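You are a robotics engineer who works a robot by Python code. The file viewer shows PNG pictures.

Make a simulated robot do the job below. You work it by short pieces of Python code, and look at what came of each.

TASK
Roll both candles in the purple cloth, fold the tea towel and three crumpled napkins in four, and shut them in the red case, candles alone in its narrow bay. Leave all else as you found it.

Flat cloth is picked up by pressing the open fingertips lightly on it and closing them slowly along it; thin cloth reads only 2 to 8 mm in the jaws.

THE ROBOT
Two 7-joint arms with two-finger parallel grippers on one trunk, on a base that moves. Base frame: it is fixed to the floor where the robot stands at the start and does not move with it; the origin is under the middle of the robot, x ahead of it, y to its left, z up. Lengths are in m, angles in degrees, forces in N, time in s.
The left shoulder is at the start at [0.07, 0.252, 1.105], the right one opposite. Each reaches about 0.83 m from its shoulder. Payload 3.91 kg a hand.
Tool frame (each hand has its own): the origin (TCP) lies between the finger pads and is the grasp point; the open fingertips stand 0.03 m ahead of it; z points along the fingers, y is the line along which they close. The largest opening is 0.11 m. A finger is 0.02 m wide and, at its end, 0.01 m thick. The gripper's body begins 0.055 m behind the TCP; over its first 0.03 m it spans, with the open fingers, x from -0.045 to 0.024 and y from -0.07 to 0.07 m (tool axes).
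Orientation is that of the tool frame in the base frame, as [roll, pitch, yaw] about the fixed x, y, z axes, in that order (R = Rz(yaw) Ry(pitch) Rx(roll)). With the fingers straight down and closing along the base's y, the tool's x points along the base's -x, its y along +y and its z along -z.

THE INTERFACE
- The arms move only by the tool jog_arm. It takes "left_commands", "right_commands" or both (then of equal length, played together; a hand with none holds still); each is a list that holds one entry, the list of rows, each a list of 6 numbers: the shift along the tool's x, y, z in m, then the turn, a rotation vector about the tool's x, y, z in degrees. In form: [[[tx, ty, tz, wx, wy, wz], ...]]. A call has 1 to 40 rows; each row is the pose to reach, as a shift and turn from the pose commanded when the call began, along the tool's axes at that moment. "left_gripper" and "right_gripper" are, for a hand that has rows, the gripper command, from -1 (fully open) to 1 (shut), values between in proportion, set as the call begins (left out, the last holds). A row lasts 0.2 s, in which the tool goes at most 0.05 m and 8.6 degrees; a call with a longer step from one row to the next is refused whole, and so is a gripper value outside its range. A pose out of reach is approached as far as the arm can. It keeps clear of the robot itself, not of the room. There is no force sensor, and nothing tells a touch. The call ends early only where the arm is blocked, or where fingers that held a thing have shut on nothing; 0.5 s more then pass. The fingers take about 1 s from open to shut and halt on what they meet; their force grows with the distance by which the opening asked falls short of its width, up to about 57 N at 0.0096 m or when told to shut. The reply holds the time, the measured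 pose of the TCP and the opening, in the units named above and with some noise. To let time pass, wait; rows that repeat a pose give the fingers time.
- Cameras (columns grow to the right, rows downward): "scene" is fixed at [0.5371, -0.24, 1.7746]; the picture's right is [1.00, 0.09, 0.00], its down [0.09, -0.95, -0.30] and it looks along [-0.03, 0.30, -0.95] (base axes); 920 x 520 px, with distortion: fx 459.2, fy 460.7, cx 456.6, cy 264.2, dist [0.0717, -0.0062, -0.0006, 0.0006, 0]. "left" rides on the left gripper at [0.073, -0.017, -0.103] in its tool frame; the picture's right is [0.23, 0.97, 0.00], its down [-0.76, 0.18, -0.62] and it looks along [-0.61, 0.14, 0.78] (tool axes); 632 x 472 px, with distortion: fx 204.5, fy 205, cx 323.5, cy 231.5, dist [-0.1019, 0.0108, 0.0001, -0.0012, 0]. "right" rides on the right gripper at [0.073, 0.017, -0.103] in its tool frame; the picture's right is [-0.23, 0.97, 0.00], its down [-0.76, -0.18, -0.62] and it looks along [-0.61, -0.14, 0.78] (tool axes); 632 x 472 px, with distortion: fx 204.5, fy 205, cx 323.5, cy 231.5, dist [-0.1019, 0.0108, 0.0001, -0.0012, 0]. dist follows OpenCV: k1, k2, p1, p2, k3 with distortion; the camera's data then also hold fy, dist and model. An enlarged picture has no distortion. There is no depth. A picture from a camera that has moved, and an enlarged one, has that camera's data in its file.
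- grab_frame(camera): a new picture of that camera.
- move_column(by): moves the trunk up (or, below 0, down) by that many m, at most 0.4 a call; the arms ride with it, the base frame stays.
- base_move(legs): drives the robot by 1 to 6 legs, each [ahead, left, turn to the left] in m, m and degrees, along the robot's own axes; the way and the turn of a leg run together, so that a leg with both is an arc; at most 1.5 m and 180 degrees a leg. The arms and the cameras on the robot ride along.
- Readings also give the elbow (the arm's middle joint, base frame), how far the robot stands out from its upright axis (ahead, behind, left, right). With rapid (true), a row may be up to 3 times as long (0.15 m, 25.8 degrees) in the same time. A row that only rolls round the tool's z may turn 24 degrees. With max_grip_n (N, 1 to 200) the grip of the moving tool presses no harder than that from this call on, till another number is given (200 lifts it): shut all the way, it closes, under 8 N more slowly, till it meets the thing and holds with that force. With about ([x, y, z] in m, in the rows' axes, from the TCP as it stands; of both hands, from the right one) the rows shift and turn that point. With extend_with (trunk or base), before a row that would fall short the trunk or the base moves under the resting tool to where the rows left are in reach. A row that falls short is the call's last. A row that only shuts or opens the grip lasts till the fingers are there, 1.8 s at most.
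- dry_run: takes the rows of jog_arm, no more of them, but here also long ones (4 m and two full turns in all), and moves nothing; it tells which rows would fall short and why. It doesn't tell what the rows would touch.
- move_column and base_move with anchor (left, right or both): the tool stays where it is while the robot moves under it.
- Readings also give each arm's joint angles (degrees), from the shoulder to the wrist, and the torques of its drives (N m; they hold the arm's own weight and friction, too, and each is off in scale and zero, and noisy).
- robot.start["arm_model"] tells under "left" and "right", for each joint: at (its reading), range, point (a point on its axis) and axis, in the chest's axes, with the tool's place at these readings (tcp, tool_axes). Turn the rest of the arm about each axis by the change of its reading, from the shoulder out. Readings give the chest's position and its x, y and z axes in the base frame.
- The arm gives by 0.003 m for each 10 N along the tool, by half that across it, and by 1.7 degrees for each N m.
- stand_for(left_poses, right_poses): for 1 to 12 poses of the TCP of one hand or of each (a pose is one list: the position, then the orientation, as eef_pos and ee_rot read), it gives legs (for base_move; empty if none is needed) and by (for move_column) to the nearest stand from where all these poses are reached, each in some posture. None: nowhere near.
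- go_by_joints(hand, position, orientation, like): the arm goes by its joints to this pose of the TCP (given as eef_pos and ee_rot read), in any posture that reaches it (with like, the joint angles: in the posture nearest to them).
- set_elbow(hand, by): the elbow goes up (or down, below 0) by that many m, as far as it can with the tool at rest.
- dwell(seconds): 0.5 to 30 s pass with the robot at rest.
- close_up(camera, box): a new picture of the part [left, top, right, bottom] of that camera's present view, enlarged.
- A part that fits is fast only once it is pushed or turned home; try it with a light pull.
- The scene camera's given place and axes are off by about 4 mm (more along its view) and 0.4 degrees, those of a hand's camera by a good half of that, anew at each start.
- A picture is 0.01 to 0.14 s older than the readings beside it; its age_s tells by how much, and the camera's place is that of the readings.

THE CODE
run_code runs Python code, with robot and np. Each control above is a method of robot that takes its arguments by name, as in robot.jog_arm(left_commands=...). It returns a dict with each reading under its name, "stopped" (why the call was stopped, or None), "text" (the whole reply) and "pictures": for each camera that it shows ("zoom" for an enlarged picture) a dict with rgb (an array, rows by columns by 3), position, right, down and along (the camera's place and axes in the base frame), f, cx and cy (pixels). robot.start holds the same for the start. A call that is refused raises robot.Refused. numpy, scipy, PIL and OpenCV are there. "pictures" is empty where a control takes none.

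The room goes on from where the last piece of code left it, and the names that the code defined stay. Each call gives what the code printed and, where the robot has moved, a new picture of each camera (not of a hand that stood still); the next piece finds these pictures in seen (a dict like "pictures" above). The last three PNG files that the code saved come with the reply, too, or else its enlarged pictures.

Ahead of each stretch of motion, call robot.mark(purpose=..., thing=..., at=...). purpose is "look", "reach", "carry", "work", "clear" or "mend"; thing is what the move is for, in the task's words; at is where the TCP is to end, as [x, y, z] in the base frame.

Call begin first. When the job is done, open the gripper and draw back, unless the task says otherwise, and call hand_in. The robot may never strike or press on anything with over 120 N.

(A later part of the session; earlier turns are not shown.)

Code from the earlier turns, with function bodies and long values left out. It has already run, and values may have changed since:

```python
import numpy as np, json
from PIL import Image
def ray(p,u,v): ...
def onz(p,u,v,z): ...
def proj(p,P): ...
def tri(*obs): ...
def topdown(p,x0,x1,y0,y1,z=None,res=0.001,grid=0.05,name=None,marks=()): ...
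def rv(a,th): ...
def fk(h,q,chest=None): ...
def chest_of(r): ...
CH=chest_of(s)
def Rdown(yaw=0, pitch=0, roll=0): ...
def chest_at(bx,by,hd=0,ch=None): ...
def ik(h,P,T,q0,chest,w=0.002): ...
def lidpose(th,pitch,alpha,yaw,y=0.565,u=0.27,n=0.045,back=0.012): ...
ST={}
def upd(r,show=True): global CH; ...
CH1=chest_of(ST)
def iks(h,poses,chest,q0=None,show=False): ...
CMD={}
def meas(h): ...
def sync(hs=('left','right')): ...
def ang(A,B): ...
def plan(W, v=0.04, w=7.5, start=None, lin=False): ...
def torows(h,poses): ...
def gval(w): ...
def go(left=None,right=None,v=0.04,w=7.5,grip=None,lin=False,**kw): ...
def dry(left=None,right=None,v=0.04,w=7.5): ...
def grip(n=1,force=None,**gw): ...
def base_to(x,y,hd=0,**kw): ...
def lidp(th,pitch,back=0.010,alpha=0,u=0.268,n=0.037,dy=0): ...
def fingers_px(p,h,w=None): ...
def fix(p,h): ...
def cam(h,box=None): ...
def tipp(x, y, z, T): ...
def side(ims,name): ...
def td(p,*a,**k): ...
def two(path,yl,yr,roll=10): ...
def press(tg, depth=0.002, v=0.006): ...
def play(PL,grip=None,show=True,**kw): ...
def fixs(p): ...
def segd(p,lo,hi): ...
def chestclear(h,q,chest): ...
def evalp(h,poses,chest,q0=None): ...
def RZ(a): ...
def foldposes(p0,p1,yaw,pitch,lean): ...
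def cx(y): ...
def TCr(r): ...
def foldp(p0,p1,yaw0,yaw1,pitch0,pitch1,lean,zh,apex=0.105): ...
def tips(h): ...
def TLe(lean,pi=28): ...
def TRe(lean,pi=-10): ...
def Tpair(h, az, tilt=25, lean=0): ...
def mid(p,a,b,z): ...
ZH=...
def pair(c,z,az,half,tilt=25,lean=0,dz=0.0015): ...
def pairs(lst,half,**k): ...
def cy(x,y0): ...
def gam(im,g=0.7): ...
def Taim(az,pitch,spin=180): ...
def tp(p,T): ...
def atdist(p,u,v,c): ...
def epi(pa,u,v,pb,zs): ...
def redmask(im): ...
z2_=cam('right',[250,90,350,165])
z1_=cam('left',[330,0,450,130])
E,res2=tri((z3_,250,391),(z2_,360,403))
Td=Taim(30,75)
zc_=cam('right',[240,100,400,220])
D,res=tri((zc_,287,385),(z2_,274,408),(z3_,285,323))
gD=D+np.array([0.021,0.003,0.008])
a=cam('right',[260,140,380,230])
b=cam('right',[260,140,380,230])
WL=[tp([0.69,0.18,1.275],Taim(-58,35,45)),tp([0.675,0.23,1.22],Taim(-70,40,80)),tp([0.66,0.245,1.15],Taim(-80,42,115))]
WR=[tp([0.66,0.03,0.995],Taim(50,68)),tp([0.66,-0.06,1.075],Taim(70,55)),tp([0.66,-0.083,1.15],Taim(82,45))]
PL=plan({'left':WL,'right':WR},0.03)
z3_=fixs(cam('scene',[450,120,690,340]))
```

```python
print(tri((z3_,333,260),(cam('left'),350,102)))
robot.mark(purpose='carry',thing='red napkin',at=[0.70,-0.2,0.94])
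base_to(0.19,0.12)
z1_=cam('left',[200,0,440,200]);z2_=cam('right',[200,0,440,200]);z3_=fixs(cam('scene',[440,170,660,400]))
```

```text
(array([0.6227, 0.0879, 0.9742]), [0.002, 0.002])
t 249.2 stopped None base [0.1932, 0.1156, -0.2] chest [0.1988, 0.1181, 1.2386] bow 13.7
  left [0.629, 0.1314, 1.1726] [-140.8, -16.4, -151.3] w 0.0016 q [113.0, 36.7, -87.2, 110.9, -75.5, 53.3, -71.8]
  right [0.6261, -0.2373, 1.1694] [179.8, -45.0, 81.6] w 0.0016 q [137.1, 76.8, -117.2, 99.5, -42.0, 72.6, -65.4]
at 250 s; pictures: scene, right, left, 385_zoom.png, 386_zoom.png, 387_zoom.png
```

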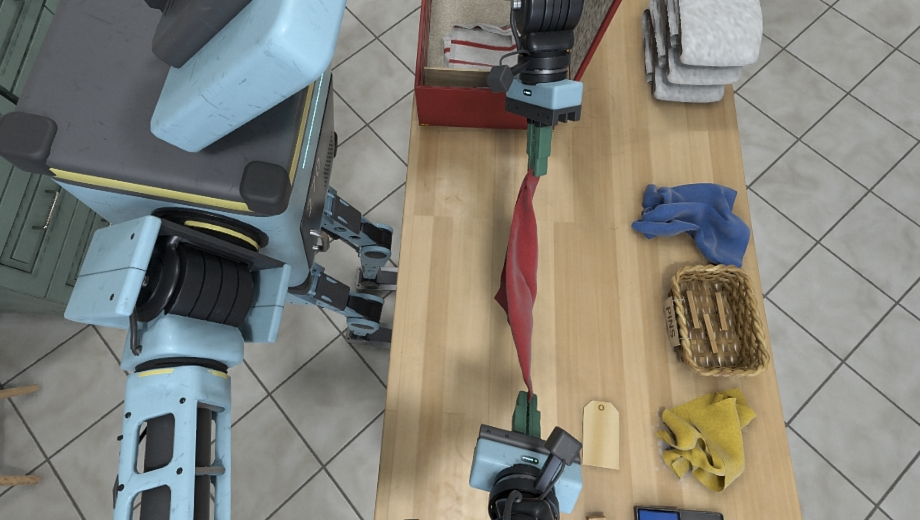

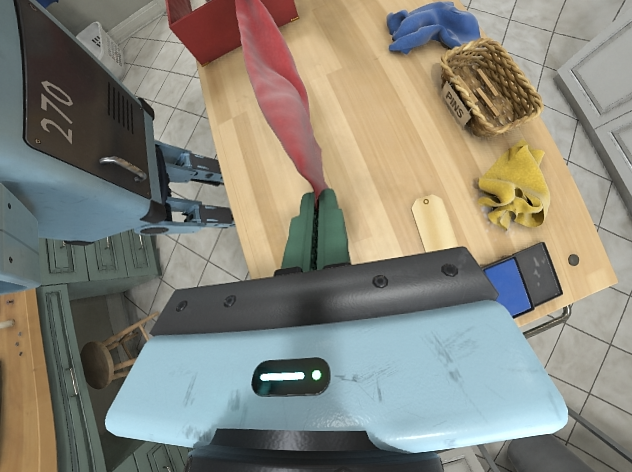

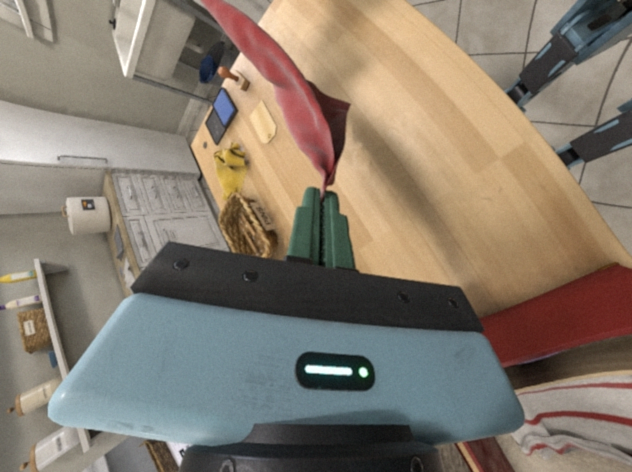

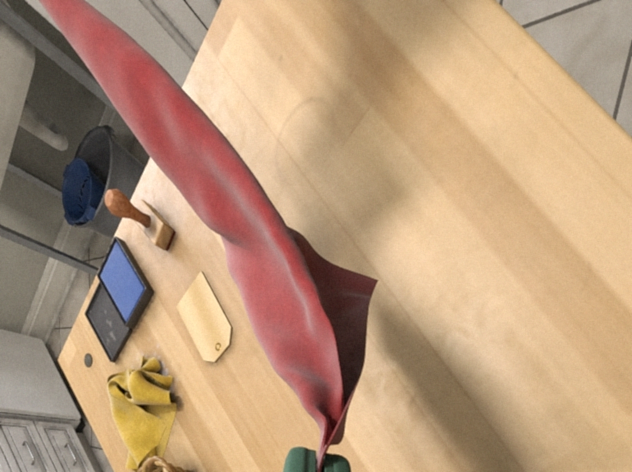

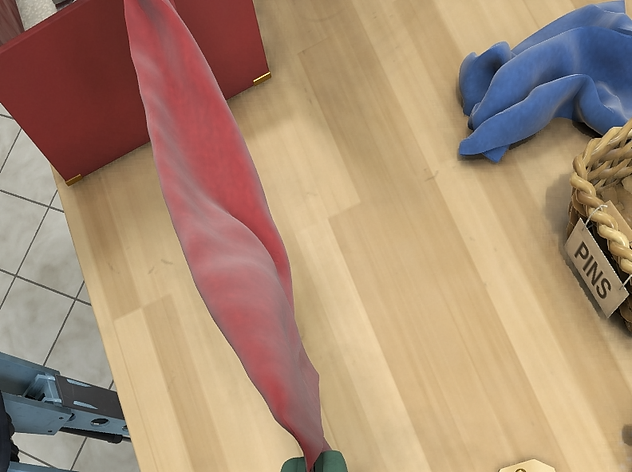

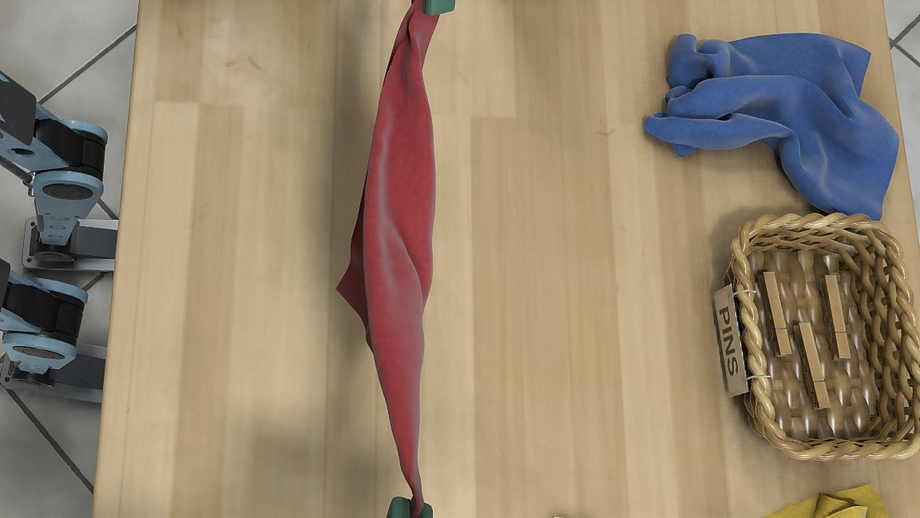

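```python
TL0=CMD['left'][1];TR0=CMD['right'][1];yl=tips('left')[1];yr=tips('right')[1];print(yl,yr)
path=[(0.595,1.10),(0.585,1.068),(0.64,1.0),(0.70,0.935),(0.715,0.915)]
WL=[tp([x,yl,z],Taim(-80,42-2.5*i,115+10*i)) for i,(x,z) in enumerate(path)];WR=[tp([x,yr,z],Taim(82,45-2*i)) for i,(x,z) in enumerate(path)]
robot.mark(purpose='carry',thing='red napkin',at=list(WL[-1][0]))
if dry(left=WL,right=WR): go(left=WL,right=WR,v=[0.025,0.018,0.022,0.022,0.012])
z3_=fixs(cam('scene',[400,210,660,400]))
```

```text
0.11161636565917507 -0.21632979034723226
dry 10 rows: every row is in reach
left at [0.7123 0.1278 0.9402] err [ 0.0001  0.0005 -0.0002] 0.3 deg w 0.0016 q [  95.   24. -100.   84.  -85.   46.  -49.] rows 15
right at [ 0.7127 -0.2344  0.9394] err [ 0.0002 -0.0002  0.0004] 0.3 deg w 0.0016 q [ 105.   57. -118.   75.  -40.   54.  -88.] rows 15
at 254 s; pictures: scene, right, left, 391_zoom.png
```

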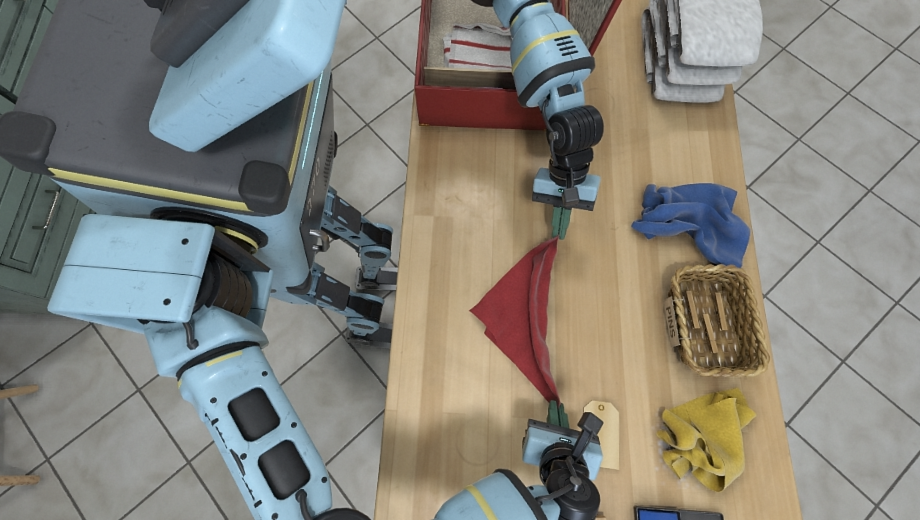

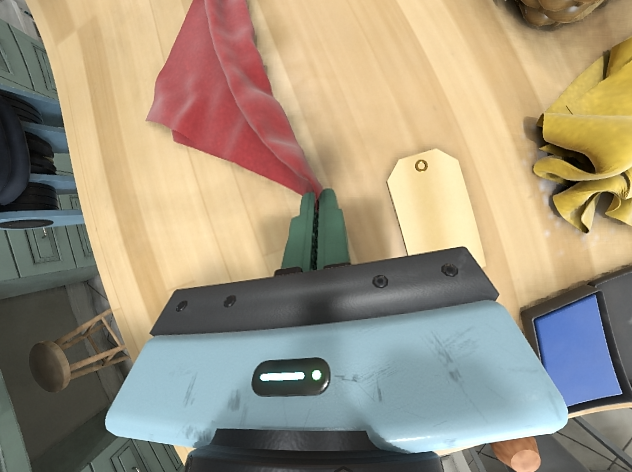

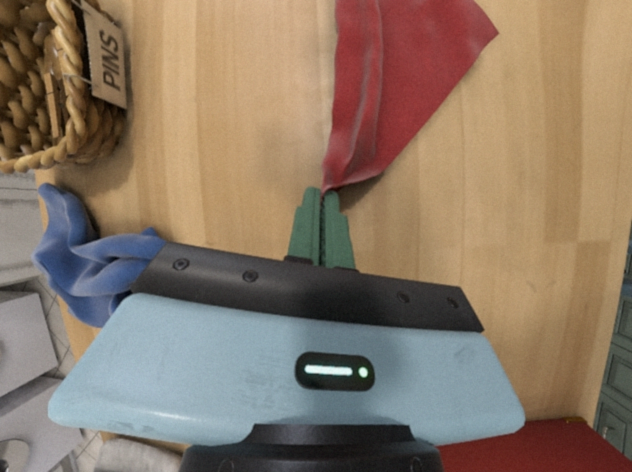

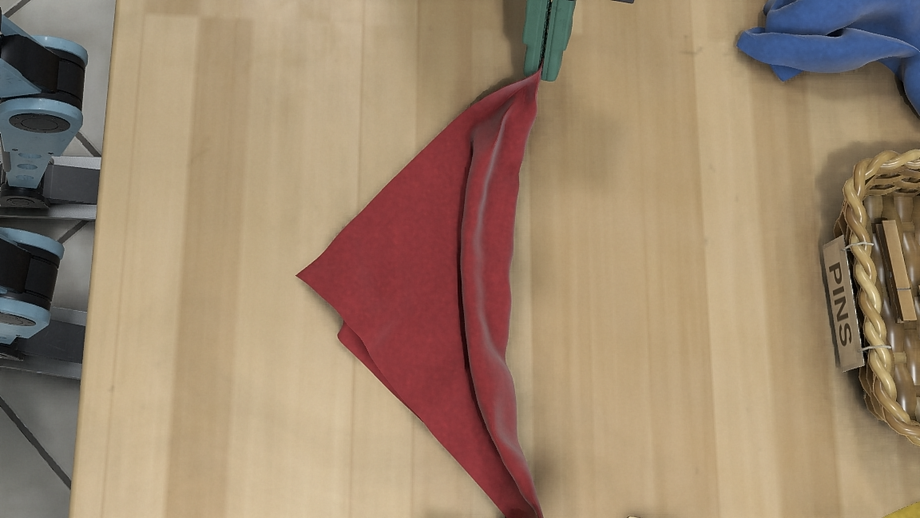

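```python
import inspect
sync()
print({k:ST[k] for k in ST if k not in ('pictures','text')})
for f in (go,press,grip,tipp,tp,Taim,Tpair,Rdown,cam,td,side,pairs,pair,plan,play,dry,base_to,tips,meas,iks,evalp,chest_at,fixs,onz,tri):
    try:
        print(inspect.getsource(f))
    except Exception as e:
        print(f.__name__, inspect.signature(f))
```

```text
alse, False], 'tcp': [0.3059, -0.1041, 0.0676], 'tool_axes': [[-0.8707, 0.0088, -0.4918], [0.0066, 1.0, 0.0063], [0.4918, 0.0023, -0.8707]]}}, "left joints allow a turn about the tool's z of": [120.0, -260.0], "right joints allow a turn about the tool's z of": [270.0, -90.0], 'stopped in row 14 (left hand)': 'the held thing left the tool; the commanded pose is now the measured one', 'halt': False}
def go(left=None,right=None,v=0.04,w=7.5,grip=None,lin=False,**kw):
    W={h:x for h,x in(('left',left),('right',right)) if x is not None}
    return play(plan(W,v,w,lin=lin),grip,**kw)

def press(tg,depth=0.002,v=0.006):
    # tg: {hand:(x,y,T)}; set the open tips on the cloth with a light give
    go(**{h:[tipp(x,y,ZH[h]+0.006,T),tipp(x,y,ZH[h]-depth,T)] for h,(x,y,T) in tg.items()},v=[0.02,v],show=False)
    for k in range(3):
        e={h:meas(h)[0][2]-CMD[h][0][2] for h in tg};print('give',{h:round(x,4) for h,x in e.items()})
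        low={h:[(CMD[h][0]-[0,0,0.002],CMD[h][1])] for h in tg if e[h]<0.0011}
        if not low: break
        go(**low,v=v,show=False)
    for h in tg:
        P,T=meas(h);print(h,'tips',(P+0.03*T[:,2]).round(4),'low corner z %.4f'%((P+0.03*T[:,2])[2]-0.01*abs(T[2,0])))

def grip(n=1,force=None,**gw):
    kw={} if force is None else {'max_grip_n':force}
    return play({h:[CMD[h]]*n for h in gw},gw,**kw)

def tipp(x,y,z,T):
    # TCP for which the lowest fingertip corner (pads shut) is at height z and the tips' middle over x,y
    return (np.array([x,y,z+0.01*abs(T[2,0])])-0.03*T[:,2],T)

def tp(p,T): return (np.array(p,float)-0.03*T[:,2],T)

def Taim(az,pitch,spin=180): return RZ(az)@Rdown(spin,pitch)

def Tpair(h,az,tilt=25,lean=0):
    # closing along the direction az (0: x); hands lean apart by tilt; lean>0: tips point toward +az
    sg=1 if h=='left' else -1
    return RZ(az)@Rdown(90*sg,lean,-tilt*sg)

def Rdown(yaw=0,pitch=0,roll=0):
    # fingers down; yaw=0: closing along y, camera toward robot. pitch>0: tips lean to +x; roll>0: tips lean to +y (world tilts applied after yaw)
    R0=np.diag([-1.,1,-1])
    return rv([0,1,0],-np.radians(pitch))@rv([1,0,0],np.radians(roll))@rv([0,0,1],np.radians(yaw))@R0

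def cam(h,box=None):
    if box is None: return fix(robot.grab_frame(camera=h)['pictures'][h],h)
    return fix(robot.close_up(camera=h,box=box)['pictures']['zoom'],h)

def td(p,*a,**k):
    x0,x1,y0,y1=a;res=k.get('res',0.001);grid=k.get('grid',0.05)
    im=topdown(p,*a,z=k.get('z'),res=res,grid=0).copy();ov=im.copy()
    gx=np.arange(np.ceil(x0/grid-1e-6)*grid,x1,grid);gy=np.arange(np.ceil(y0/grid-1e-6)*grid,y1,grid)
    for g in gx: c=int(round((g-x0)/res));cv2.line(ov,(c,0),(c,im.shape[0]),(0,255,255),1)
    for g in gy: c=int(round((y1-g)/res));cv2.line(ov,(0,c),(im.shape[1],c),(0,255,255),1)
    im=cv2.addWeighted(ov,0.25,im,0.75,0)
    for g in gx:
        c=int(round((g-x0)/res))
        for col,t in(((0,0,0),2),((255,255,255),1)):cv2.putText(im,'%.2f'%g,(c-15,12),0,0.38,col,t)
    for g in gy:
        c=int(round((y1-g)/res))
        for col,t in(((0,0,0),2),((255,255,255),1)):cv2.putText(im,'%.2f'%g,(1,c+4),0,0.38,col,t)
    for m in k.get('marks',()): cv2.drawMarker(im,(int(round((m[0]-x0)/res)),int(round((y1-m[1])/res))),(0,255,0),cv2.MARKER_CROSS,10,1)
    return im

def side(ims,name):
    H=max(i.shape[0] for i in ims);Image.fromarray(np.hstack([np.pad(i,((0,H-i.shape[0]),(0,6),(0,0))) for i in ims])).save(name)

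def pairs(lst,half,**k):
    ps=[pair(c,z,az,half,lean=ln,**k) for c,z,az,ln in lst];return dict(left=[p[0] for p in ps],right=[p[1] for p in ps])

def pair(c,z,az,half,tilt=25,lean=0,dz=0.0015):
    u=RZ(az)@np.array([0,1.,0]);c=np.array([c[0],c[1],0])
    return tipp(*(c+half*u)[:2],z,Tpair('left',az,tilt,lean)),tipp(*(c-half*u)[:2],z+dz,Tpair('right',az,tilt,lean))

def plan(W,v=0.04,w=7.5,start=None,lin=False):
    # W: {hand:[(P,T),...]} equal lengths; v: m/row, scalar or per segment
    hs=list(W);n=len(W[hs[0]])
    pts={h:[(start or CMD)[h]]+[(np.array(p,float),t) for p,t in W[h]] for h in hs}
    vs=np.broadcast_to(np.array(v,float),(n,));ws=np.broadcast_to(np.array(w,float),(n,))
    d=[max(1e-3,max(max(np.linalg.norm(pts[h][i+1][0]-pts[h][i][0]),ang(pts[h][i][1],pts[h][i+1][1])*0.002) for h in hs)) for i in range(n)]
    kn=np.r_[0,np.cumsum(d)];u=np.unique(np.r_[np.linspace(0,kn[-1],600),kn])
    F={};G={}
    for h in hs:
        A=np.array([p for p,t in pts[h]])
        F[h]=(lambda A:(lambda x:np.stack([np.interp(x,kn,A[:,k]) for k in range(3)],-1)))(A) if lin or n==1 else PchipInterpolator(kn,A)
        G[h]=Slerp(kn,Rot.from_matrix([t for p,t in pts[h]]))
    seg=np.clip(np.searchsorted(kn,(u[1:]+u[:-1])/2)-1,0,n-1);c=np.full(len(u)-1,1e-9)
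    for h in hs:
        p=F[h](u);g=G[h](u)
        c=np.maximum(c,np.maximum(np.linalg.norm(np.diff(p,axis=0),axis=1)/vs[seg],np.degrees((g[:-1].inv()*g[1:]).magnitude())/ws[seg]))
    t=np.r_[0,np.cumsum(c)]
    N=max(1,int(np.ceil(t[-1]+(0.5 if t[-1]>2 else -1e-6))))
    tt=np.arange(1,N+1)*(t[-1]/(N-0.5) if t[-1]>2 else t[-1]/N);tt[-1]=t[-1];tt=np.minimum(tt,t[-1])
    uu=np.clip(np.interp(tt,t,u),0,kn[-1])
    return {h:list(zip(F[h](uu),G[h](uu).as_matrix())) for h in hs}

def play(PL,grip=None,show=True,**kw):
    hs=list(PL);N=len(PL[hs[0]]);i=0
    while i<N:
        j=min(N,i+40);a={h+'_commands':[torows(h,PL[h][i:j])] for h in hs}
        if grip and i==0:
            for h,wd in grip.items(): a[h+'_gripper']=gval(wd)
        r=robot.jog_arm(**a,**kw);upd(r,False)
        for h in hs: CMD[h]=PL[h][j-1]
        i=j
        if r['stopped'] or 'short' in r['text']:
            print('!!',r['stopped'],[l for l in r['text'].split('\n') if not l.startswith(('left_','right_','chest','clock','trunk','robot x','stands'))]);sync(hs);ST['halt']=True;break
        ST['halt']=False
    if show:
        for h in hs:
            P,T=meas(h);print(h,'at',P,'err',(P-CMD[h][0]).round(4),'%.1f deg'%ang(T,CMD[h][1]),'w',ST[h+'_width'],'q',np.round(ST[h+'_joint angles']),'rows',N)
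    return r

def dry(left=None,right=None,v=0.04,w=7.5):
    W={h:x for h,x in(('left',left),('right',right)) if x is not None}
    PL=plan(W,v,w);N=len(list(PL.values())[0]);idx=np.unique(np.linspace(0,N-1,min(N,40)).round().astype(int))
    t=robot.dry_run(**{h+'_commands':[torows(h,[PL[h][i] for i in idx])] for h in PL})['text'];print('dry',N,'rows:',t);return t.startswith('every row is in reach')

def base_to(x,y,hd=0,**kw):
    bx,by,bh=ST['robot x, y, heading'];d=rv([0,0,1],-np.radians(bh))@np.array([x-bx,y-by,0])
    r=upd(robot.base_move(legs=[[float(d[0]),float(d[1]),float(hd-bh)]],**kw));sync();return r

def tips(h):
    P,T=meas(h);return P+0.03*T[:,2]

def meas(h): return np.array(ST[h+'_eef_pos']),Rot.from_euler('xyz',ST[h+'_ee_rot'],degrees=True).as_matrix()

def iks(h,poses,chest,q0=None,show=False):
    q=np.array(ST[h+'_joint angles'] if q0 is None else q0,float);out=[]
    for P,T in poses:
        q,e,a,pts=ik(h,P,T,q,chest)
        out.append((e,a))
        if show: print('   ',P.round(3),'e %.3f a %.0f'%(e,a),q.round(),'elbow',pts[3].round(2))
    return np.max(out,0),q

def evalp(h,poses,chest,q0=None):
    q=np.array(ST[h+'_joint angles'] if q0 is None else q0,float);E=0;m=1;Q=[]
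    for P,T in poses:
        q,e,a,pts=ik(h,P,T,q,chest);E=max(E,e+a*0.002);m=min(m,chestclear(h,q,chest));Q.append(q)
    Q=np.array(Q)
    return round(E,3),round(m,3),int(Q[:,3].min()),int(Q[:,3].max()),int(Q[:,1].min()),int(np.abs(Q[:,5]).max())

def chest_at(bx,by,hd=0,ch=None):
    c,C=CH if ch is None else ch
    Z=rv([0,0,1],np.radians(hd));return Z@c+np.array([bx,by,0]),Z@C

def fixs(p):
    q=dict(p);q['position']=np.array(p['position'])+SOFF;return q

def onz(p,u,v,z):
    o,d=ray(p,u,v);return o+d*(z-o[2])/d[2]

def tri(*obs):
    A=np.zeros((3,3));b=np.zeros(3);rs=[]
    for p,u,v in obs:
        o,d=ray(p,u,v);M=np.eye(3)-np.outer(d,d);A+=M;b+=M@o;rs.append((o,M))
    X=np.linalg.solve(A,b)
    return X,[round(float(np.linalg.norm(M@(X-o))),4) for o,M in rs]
at 254 s; pictures: none, as the robot has not moved
```

```python
for h in ('left','right'): print(h,tips(h),ST[h+'_width'],ST[h+'_joint angles'])
S=fixs(robot.grab_frame(camera='scene')['pictures']['scene'])
Image.fromarray(S['rgb']).save('a.png')
Z=fixs(robot.close_up(camera='scene',box=[420,210,620,400])['pictures']['zoom'])
Image.fromarray(gam(Z['rgb'],0.7)).save('b.png')
L=cam('left');R=cam('right')
side([gam(L['rgb'],0.7),gam(R['rgb'],0.7)],'c.png')
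```

```text
left [0.7152 0.1122 0.9147] 0.0016 [94.6, 23.6, -99.8, 84.4, -84.6, 45.9, -48.9]
right [ 0.7153 -0.2166  0.9154] 0.0016 [104.7, 56.7, -118.3, 75.4, -40.0, 54.5, -87.7]
at 254 s; pictures: a.png, b.png, c.png
```

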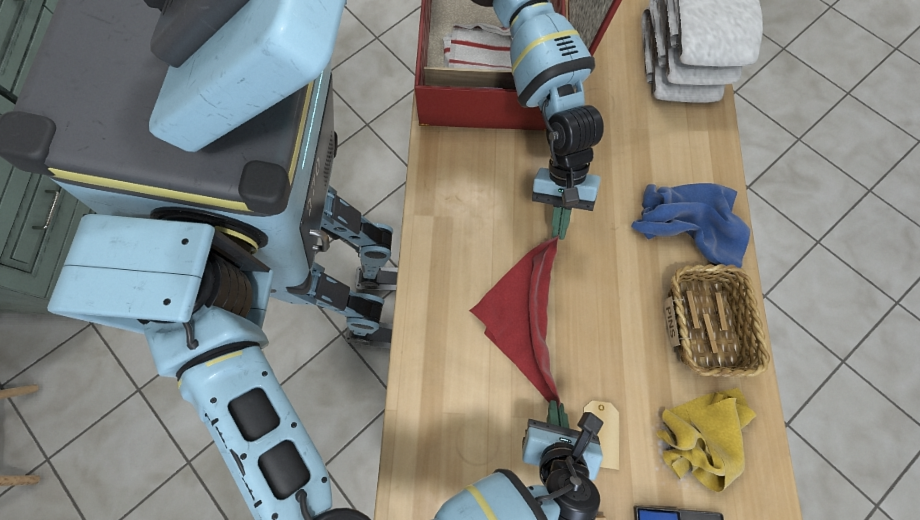

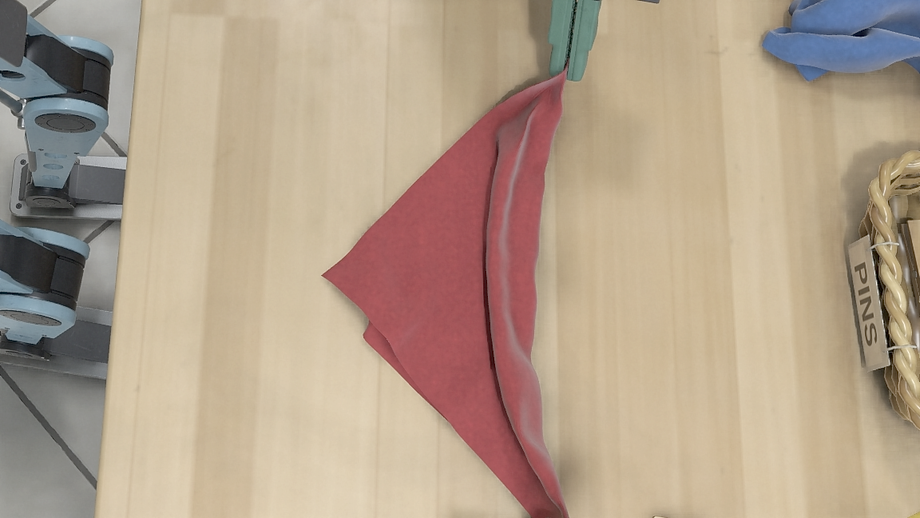

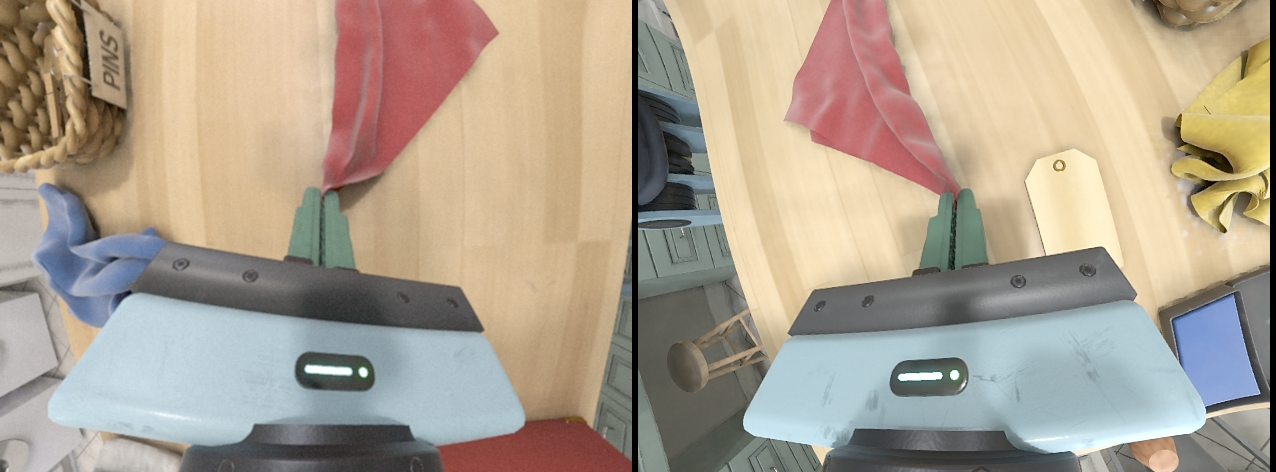

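```python
Rz_=cam('right',[240,110,380,215]);Lz_=cam('left',[270,120,410,225])
side([gam(Rz_['rgb'],0.8),gam(Lz_['rgb'],0.8)],'a.png')
Z2=fixs(robot.close_up(camera='scene',box=[490,345,620,420])['pictures']['zoom'])
Image.fromarray(gam(Z2['rgb'],0.7)).save('b.png')
Image.fromarray(gam(td(Z,0.48,0.80,-0.26,0.16,z=0.881,res=0.0005),0.7)).save('c.png')
print(tri((Z,322,276),(R,146,121),(L,498,33)))
print(onz(Z,322,276,0.881),onz(R,146,121,0.881),onz(L,498,33,0.881))
```

```text
(array([ 0.5498, -0.0487,  0.8752]), [0.0013, 0.0031, 0.0031])
[ 0.5494 -0.0512  0.881 ] [ 0.5512 -0.0515  0.881 ] [ 0.5579 -0.0412  0.881 ]
at 254 s; pictures: a.png, b.png, c.png
```

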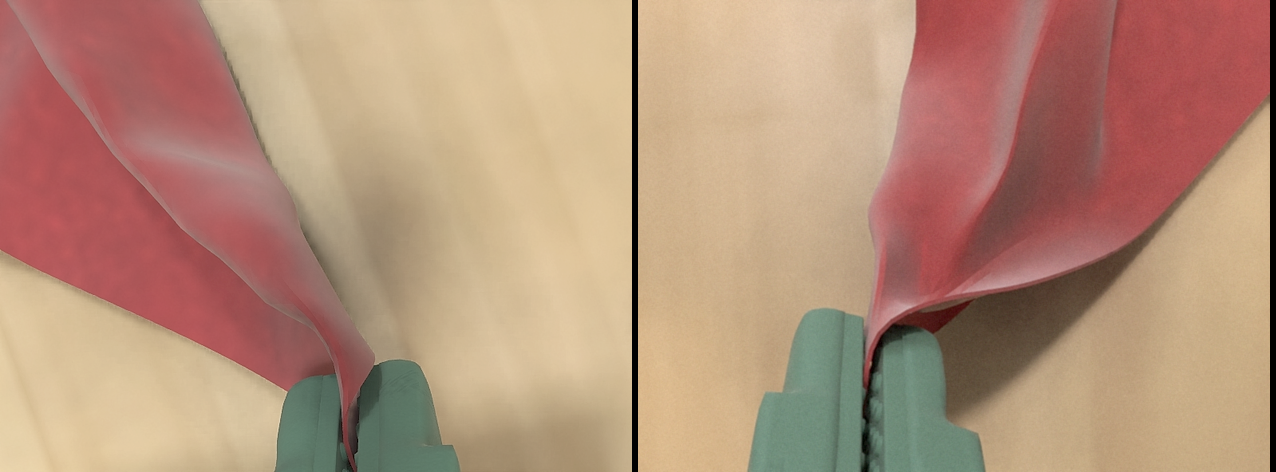

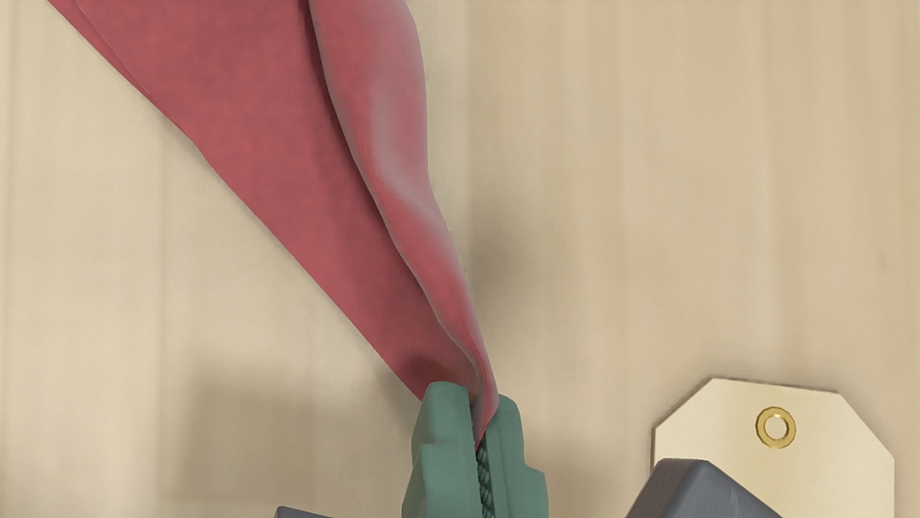

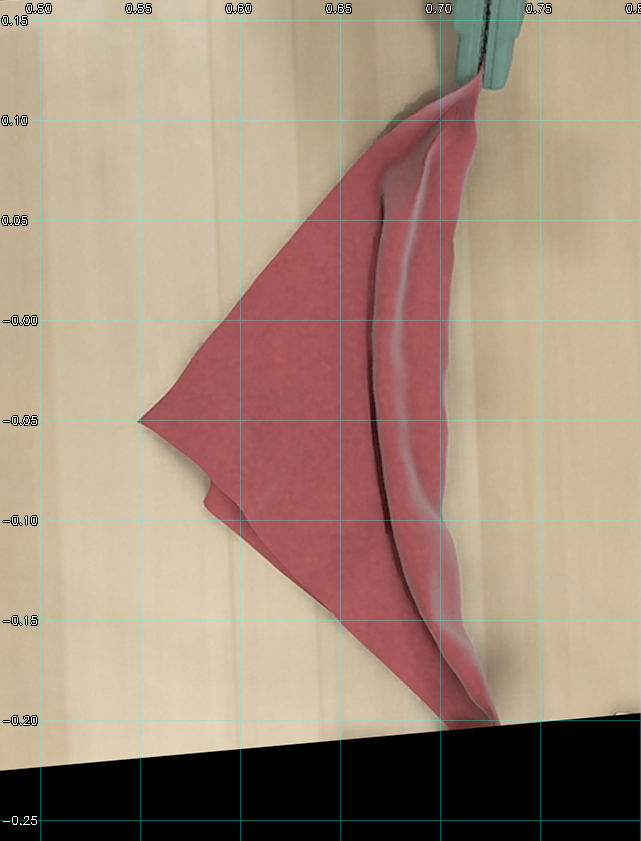

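```python
print(ST['robot x, y, heading'],ZH)
ch=chest_at(0.193,0.116,0,ch=CH1);print(ch[0],ST['chest position'] if 'chest position' in ST else [k for k in ST if 'chest' in k])
Tl=Taim(-90,8)
seq=[tipp(0.68,0.09,0.94,Taim(-83,25,165)),tipp(0.567,-0.055,0.92,Tl),tipp(0.567,-0.055,0.879,Tl)]
print(iks('left',seq,ch,show=True))
def hold(c,z,az,half=0.12,tilt=25,lean=0):
    u=RZ(az)@np.array([0,1.,0]);c=np.array([c[0],c[1],z])
    return tp(c+half*u,Tpair('left',az,tilt,lean)),tp(c-half*u,Tpair('right',az,tilt,lean))
for az in (45,30):
  for c in ((0.6,0.05),(0.6,0.12)):
    ps=[hold(c,1.18,az),hold(c,1.0,az),hold(c,0.89,az)]
    print(az,c,evalp('left',seq+[p[0] for p in ps],ch),evalp('right',[p[1] for p in ps],ch))
    ps2=[pair(c,z,az-90,0.042) for z in (0.95,0.88,1.05)]
    print('   fold2',evalp('left',seq+[p[0] for p in ps+ps2],ch),evalp('right',[p[1] for p in ps+ps2],ch))
```

```text
[0.1932, 0.1155, -0.2] {'left': 0.8825, 'right': 0.8835}
[0.1989 0.1161 1.2408] [0.1983, 0.1188, 1.2391]
    [0.678 0.103 0.971] e 0.000 a 0 [ 101.   20. -102.   90.  -86.   53.  -30.] elbow [0.54 0.45 1.21]
    [ 0.567 -0.051  0.951] e 0.000 a 0 [ 103.  -12. -107.   78.  -87.   65.    0.] elbow [0.54 0.27 1.23]
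    [ 0.567 -0.051  0.91 ] e 0.000 a 0 [  99.  -13. -110.   76.  -89.   62.   -1.] elbow [0.53 0.26 1.2 ]
(array([0.    , 0.0053]), array([  98.8056,  -13.1932, -110.1685,   75.525 ,  -89.4166,   62.4049,   -0.6333]))
45 (0.6, 0.05) (np.float64(0.0), np.float64(0.023), 75, 137, -13, 71) (np.float64(0.0), np.float64(0.123), 72, 78, 27, 93)
   fold2 (np.float64(0.0), np.float64(0.023), 73, 137, -13, 91) (np.float64(0.0), np.float64(0.104), 72, 135, 27, 93)
45 (0.6, 0.12) (np.float64(0.011), np.float64(0.023), 75, 141, -13, 72) (np.float64(0.0), np.float64(0.099), 68, 75, 18, 90)
   fold2 (np.float64(0.011), np.float64(0.023), 75, 141, -13, 92) (np.float64(0.0), np.float64(0.099), 68, 129, 18, 90)
30 (0.6, 0.05) (np.float64(0.0), np.float64(0.023), 75, 133, -13, 69) (np.float64(0.0), np.float64(0.148), 85, 91, 36, 84)
   fold2 (np.float64(0.0), np.float64(0.023), 62, 133, -13, 97) (np.float64(0.0), np.float64(0.083), 85, 137, 36, 87)
30 (0.6, 0.12) (np.float64(0.0), np.float64(0.023), 75, 138, -13, 72) (np.float64(0.0), np.float64(0.126), 84, 90, 27, 79)
   fold2 (np.float64(0.0), np.float64(0.023), 72, 138, -13, 97) (np.float64(0.0), np.float64(0.083), 84, 130, 24, 90)
at 254 s; pictures: none, as the robot has not moved
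```

```python
robot.mark(purpose='reach',thing='red napkin, next corner',at=[0.567,-0.051,0.91])
P,T=CMD['left']
Tl=Taim(-90,8)
go(left=[(P-0.004*T[:,2],T),(P-0.03*T[:,2]+[0,0,0.005],T),tipp(0.64,0.04,0.955,Taim(-86,18,170)),tipp(0.567,-0.055,0.905,Tl)],v=[0.003,0.025,0.04,0.04],grip={'left':0.036},max_grip_n=200)
L=cam('left');Lz=cam('left',[230,110,420,252])
side([gam(L['rgb'],0.7),gam(Lz['rgb'],0.7)],'a.png')
Image.fromarray(gam(td(L,0.50,0.68,-0.16,0.02,z=0.881,res=0.0003,grid=0.02),0.7)).save('b.png')
print(ST['right_width'])
```

```text
left at [ 0.5664 -0.0508  0.9375] err [-0.0006  0.      0.0014] 0.5 deg w 0.0356 q [ 102.  -13. -108.   77.  -86.   64.   -1.] rows 10
0.0016
at 257 s; pictures: scene, left, a.png, b.png
```

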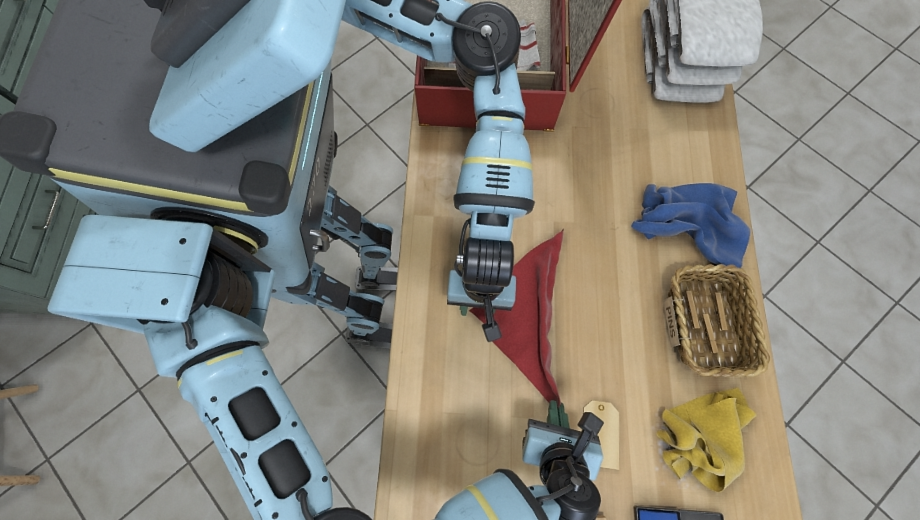

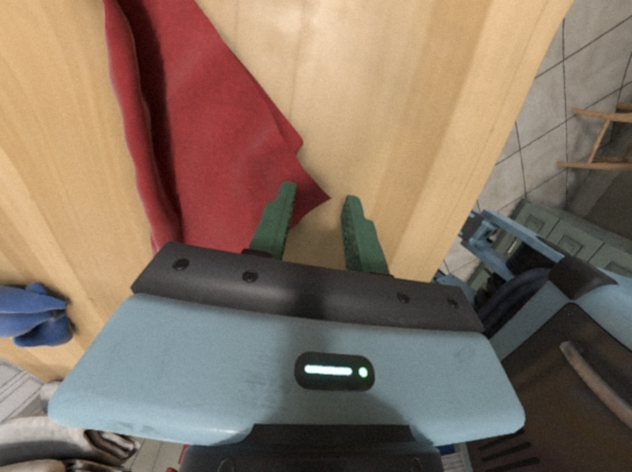

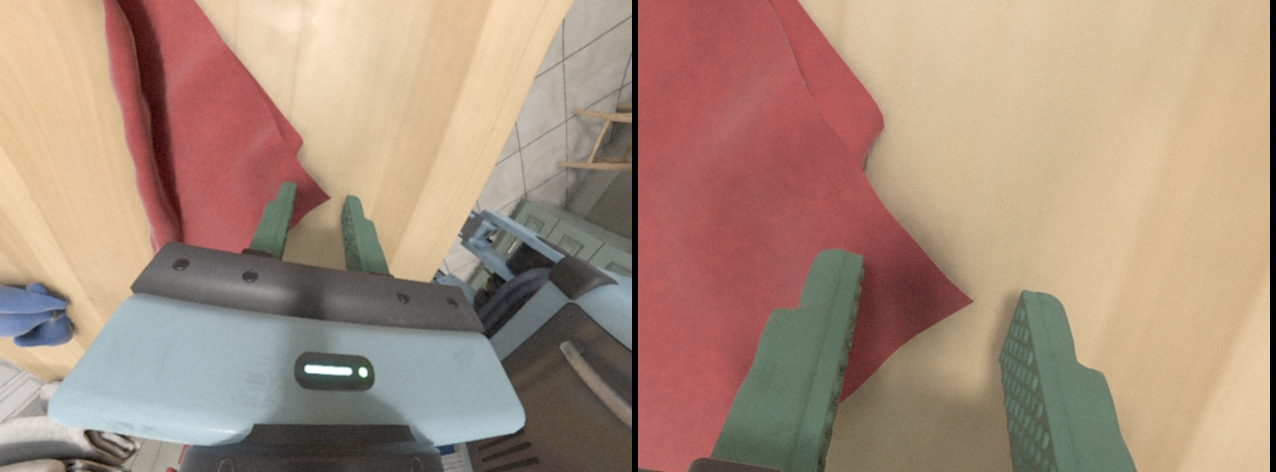

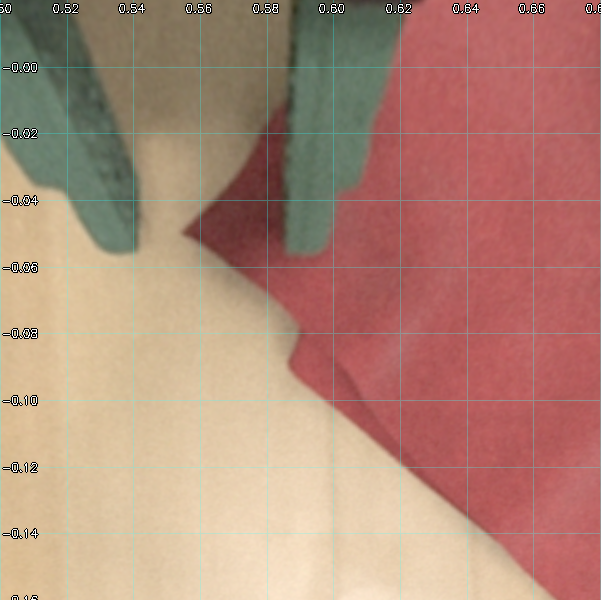

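```python
ZH={'left':0.8795,'right':0.8815}
robot.mark(purpose='reach',thing='red napkin, next corner',at=[0.569,-0.05,0.909])
press({'left':(0.569,-0.054,Tl)},0.002)
grip(left=0,force=7)
Lz=cam('left',[230,110,420,252])
Image.fromarray(gam(Lz['rgb'],0.7)).save('a.png')
```

```text
give {'left': np.float64(0.0026)}
left tips [ 0.5687 -0.0547  0.8815] low corner z 0.8801
left at [ 0.5686 -0.0505  0.9109] err [-0.0004 -0.0007  0.0023] 0.2 deg w 0.0 q [ 100.  -14. -110.   75.  -89.   62.   -1.] rows 1
at 260 s; pictures: scene, left, a.png
```

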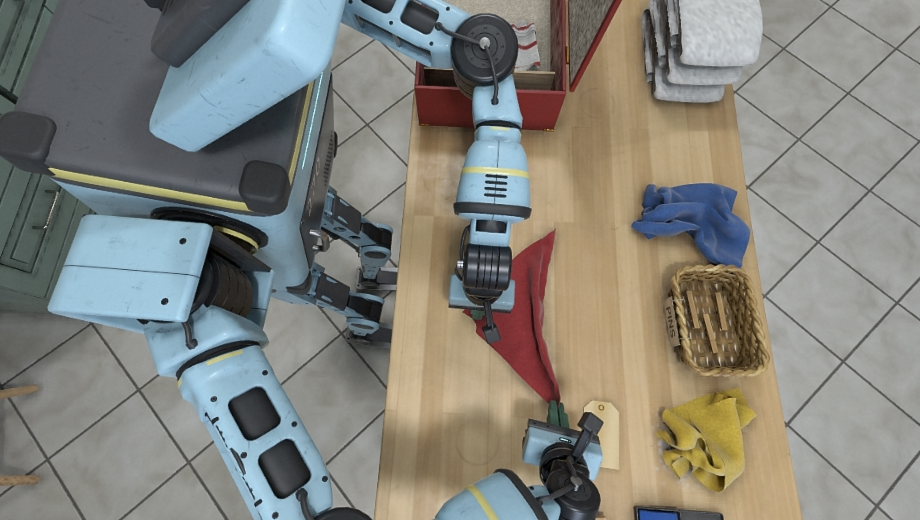

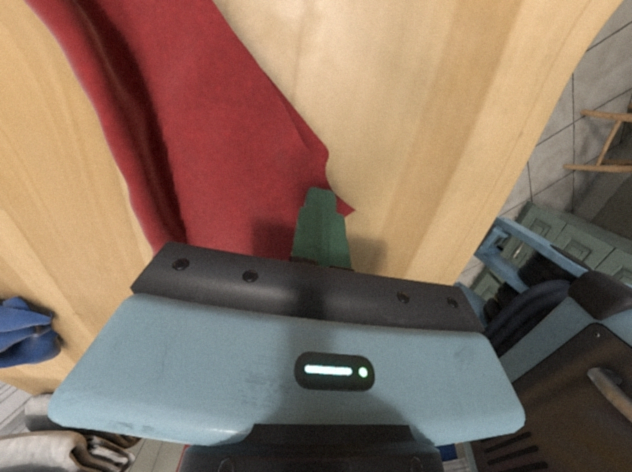

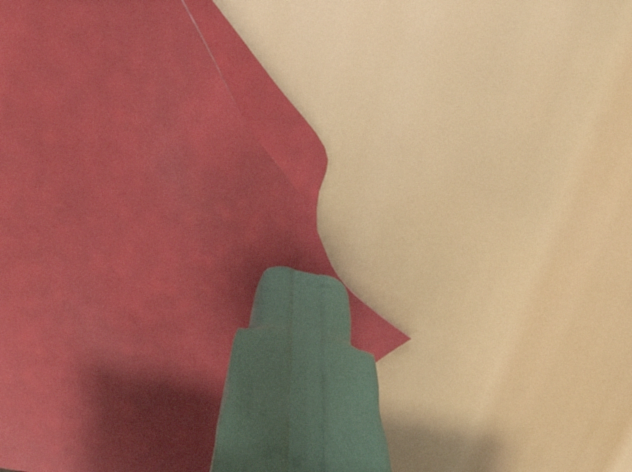

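```python
L=cam('left');Lz=cam('left',[200,60,440,240])
a=td(L,0.50,0.68,-0.16,0.02,z=0.881,res=0.0003,grid=0.02)
g=Lz['rgb'].astype(float);g=np.clip((g[...,0]-70)/(170-70),0,1)*255
side([gam(a,0.7),np.repeat(g[...,None],3,2).astype(np.uint8)],'a.png')
Z=fixs(robot.close_up(camera='scene',box=[440,260,600,350])['pictures']['zoom'])
Image.fromarray(gam(Z['rgb'],0.7)).save('b.png')
```

```text
at 260 s; pictures: a.png, b.png
```

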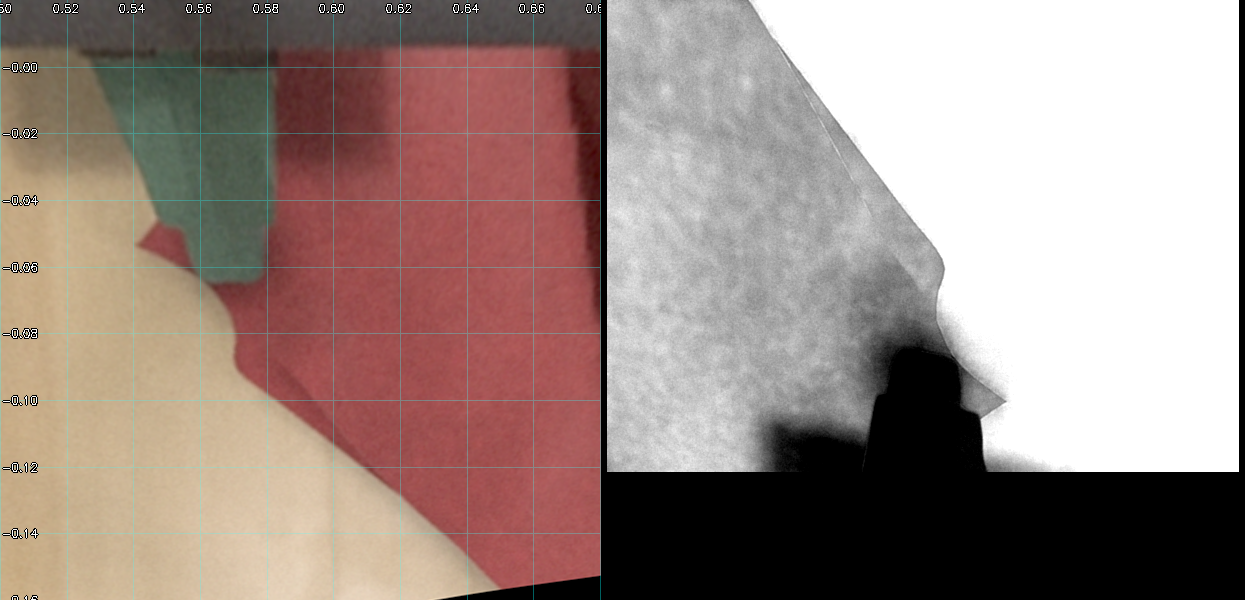

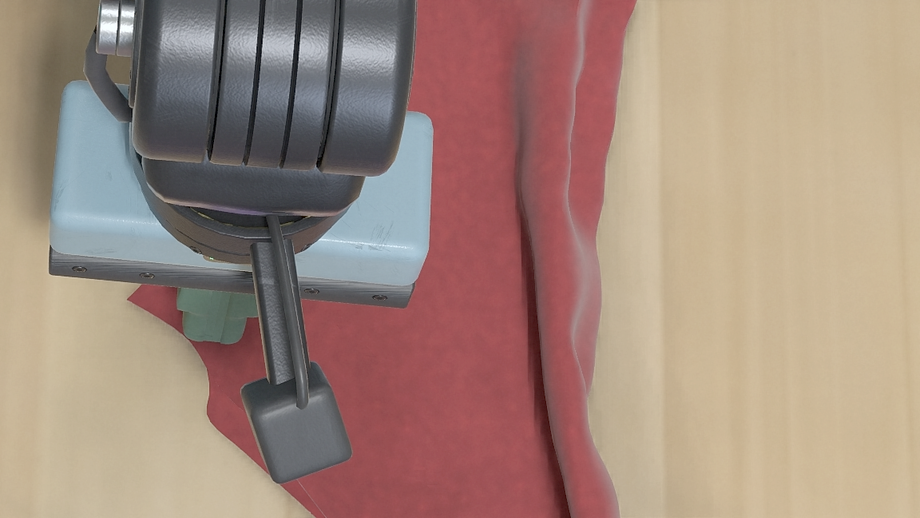

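```python
robot.mark(purpose='mend',thing='red napkin, next corner',at=[0.565,-0.051,0.909])
P,T=CMD['left'];Tl=Taim(3,0)
W=[(P+[0,0,0.012],T),tipp(0.565,-0.051,0.90,Tl)]
print(iks('left',W,CH,show=True))
if dry(left=W):
    go(left=W[:1],v=0.02,show=False)
    go(left=W[1:],w=8.4,grip={'left':0.031},max_grip_n=200)
L=cam('left');Lz=cam('left',[230,110,420,252])
side([gam(td(L,0.50,0.66,-0.13,0.03,z=0.881,res=0.0003,grid=0.02),0.7),gam(Lz['rgb'],0.7)],'a.png')
```

```text
[ 0.569 -0.05   0.921] e 0.000 a 0 [ 101.  -13. -110.   76.  -88.   63.   -1.] elbow [0.53 0.27 1.21]
    [ 0.565 -0.051  0.93 ] e 0.000 a 0 [ 105.  -19. -114.   70.  -80.   68.   91.] elbow [0.52 0.23 1.23]
(array([0.    , 0.0126]), array([ 105.2614,  -19.3137, -113.6266,   70.3938,  -79.8997,   67.8982,   90.5174]))
dry 14 rows: every row is in reach
left at [ 0.5648 -0.0515  0.9313] err [-0.0002 -0.0005  0.0013] 0.2 deg w 0.0311 q [ 102.  -18. -109.   71.  -85.   72.   92.] rows 12
at 264 s; pictures: scene, left, a.png
```

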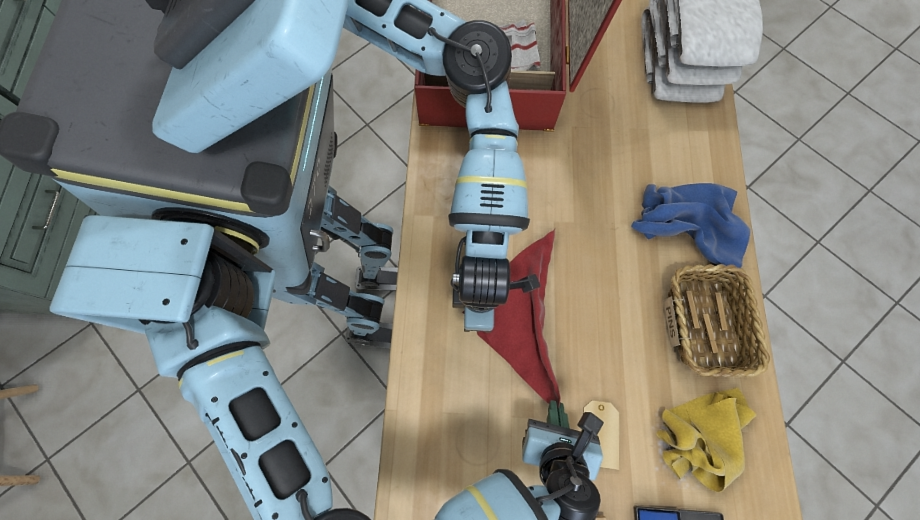

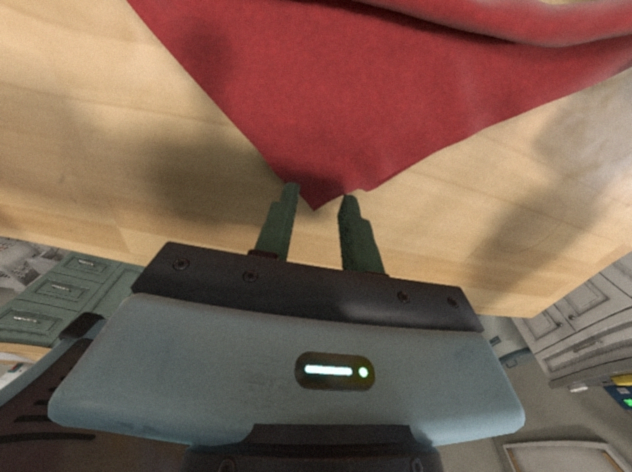

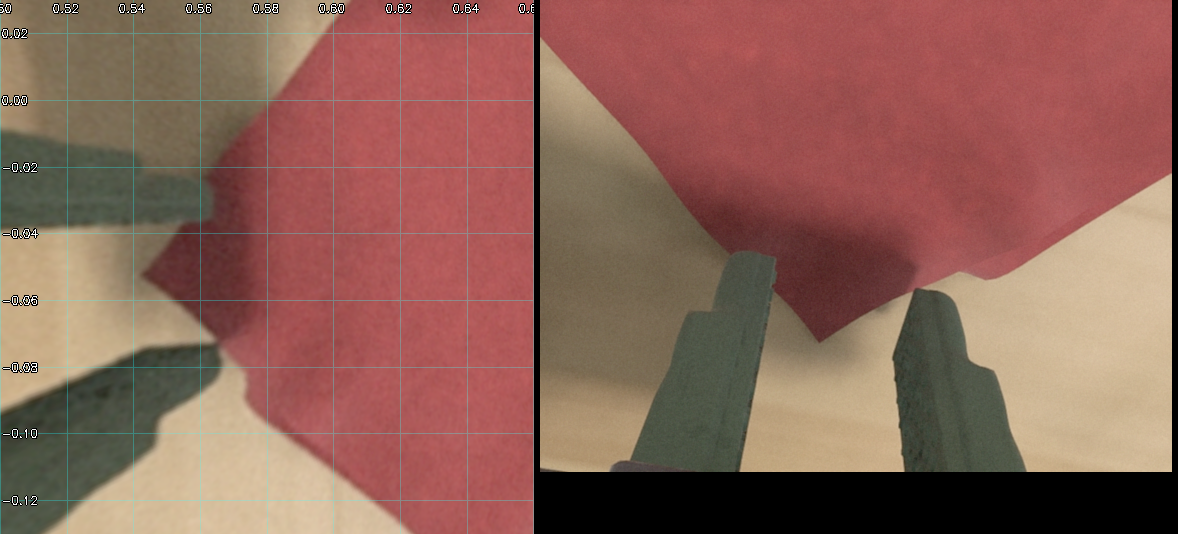

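```python
press({'left':(0.564,-0.0475,Tl)},0.002)
grip(left=0,force=7)
Lz=cam('left',[230,110,420,252])
Image.fromarray(gam(Lz['rgb'],0.6)).save('a.png')
```

```text
give {'left': np.float64(0.0027)}
left tips [ 0.5639 -0.0479  0.8802] low corner z 0.8802
left at [ 0.5642 -0.0479  0.9102] err [ 0.0002 -0.0004  0.0027] 0.2 deg w 0.0 q [ 100.  -18. -111.   70.  -87.   70.   91.] rows 1
at 267 s; pictures: scene, left, a.png
```

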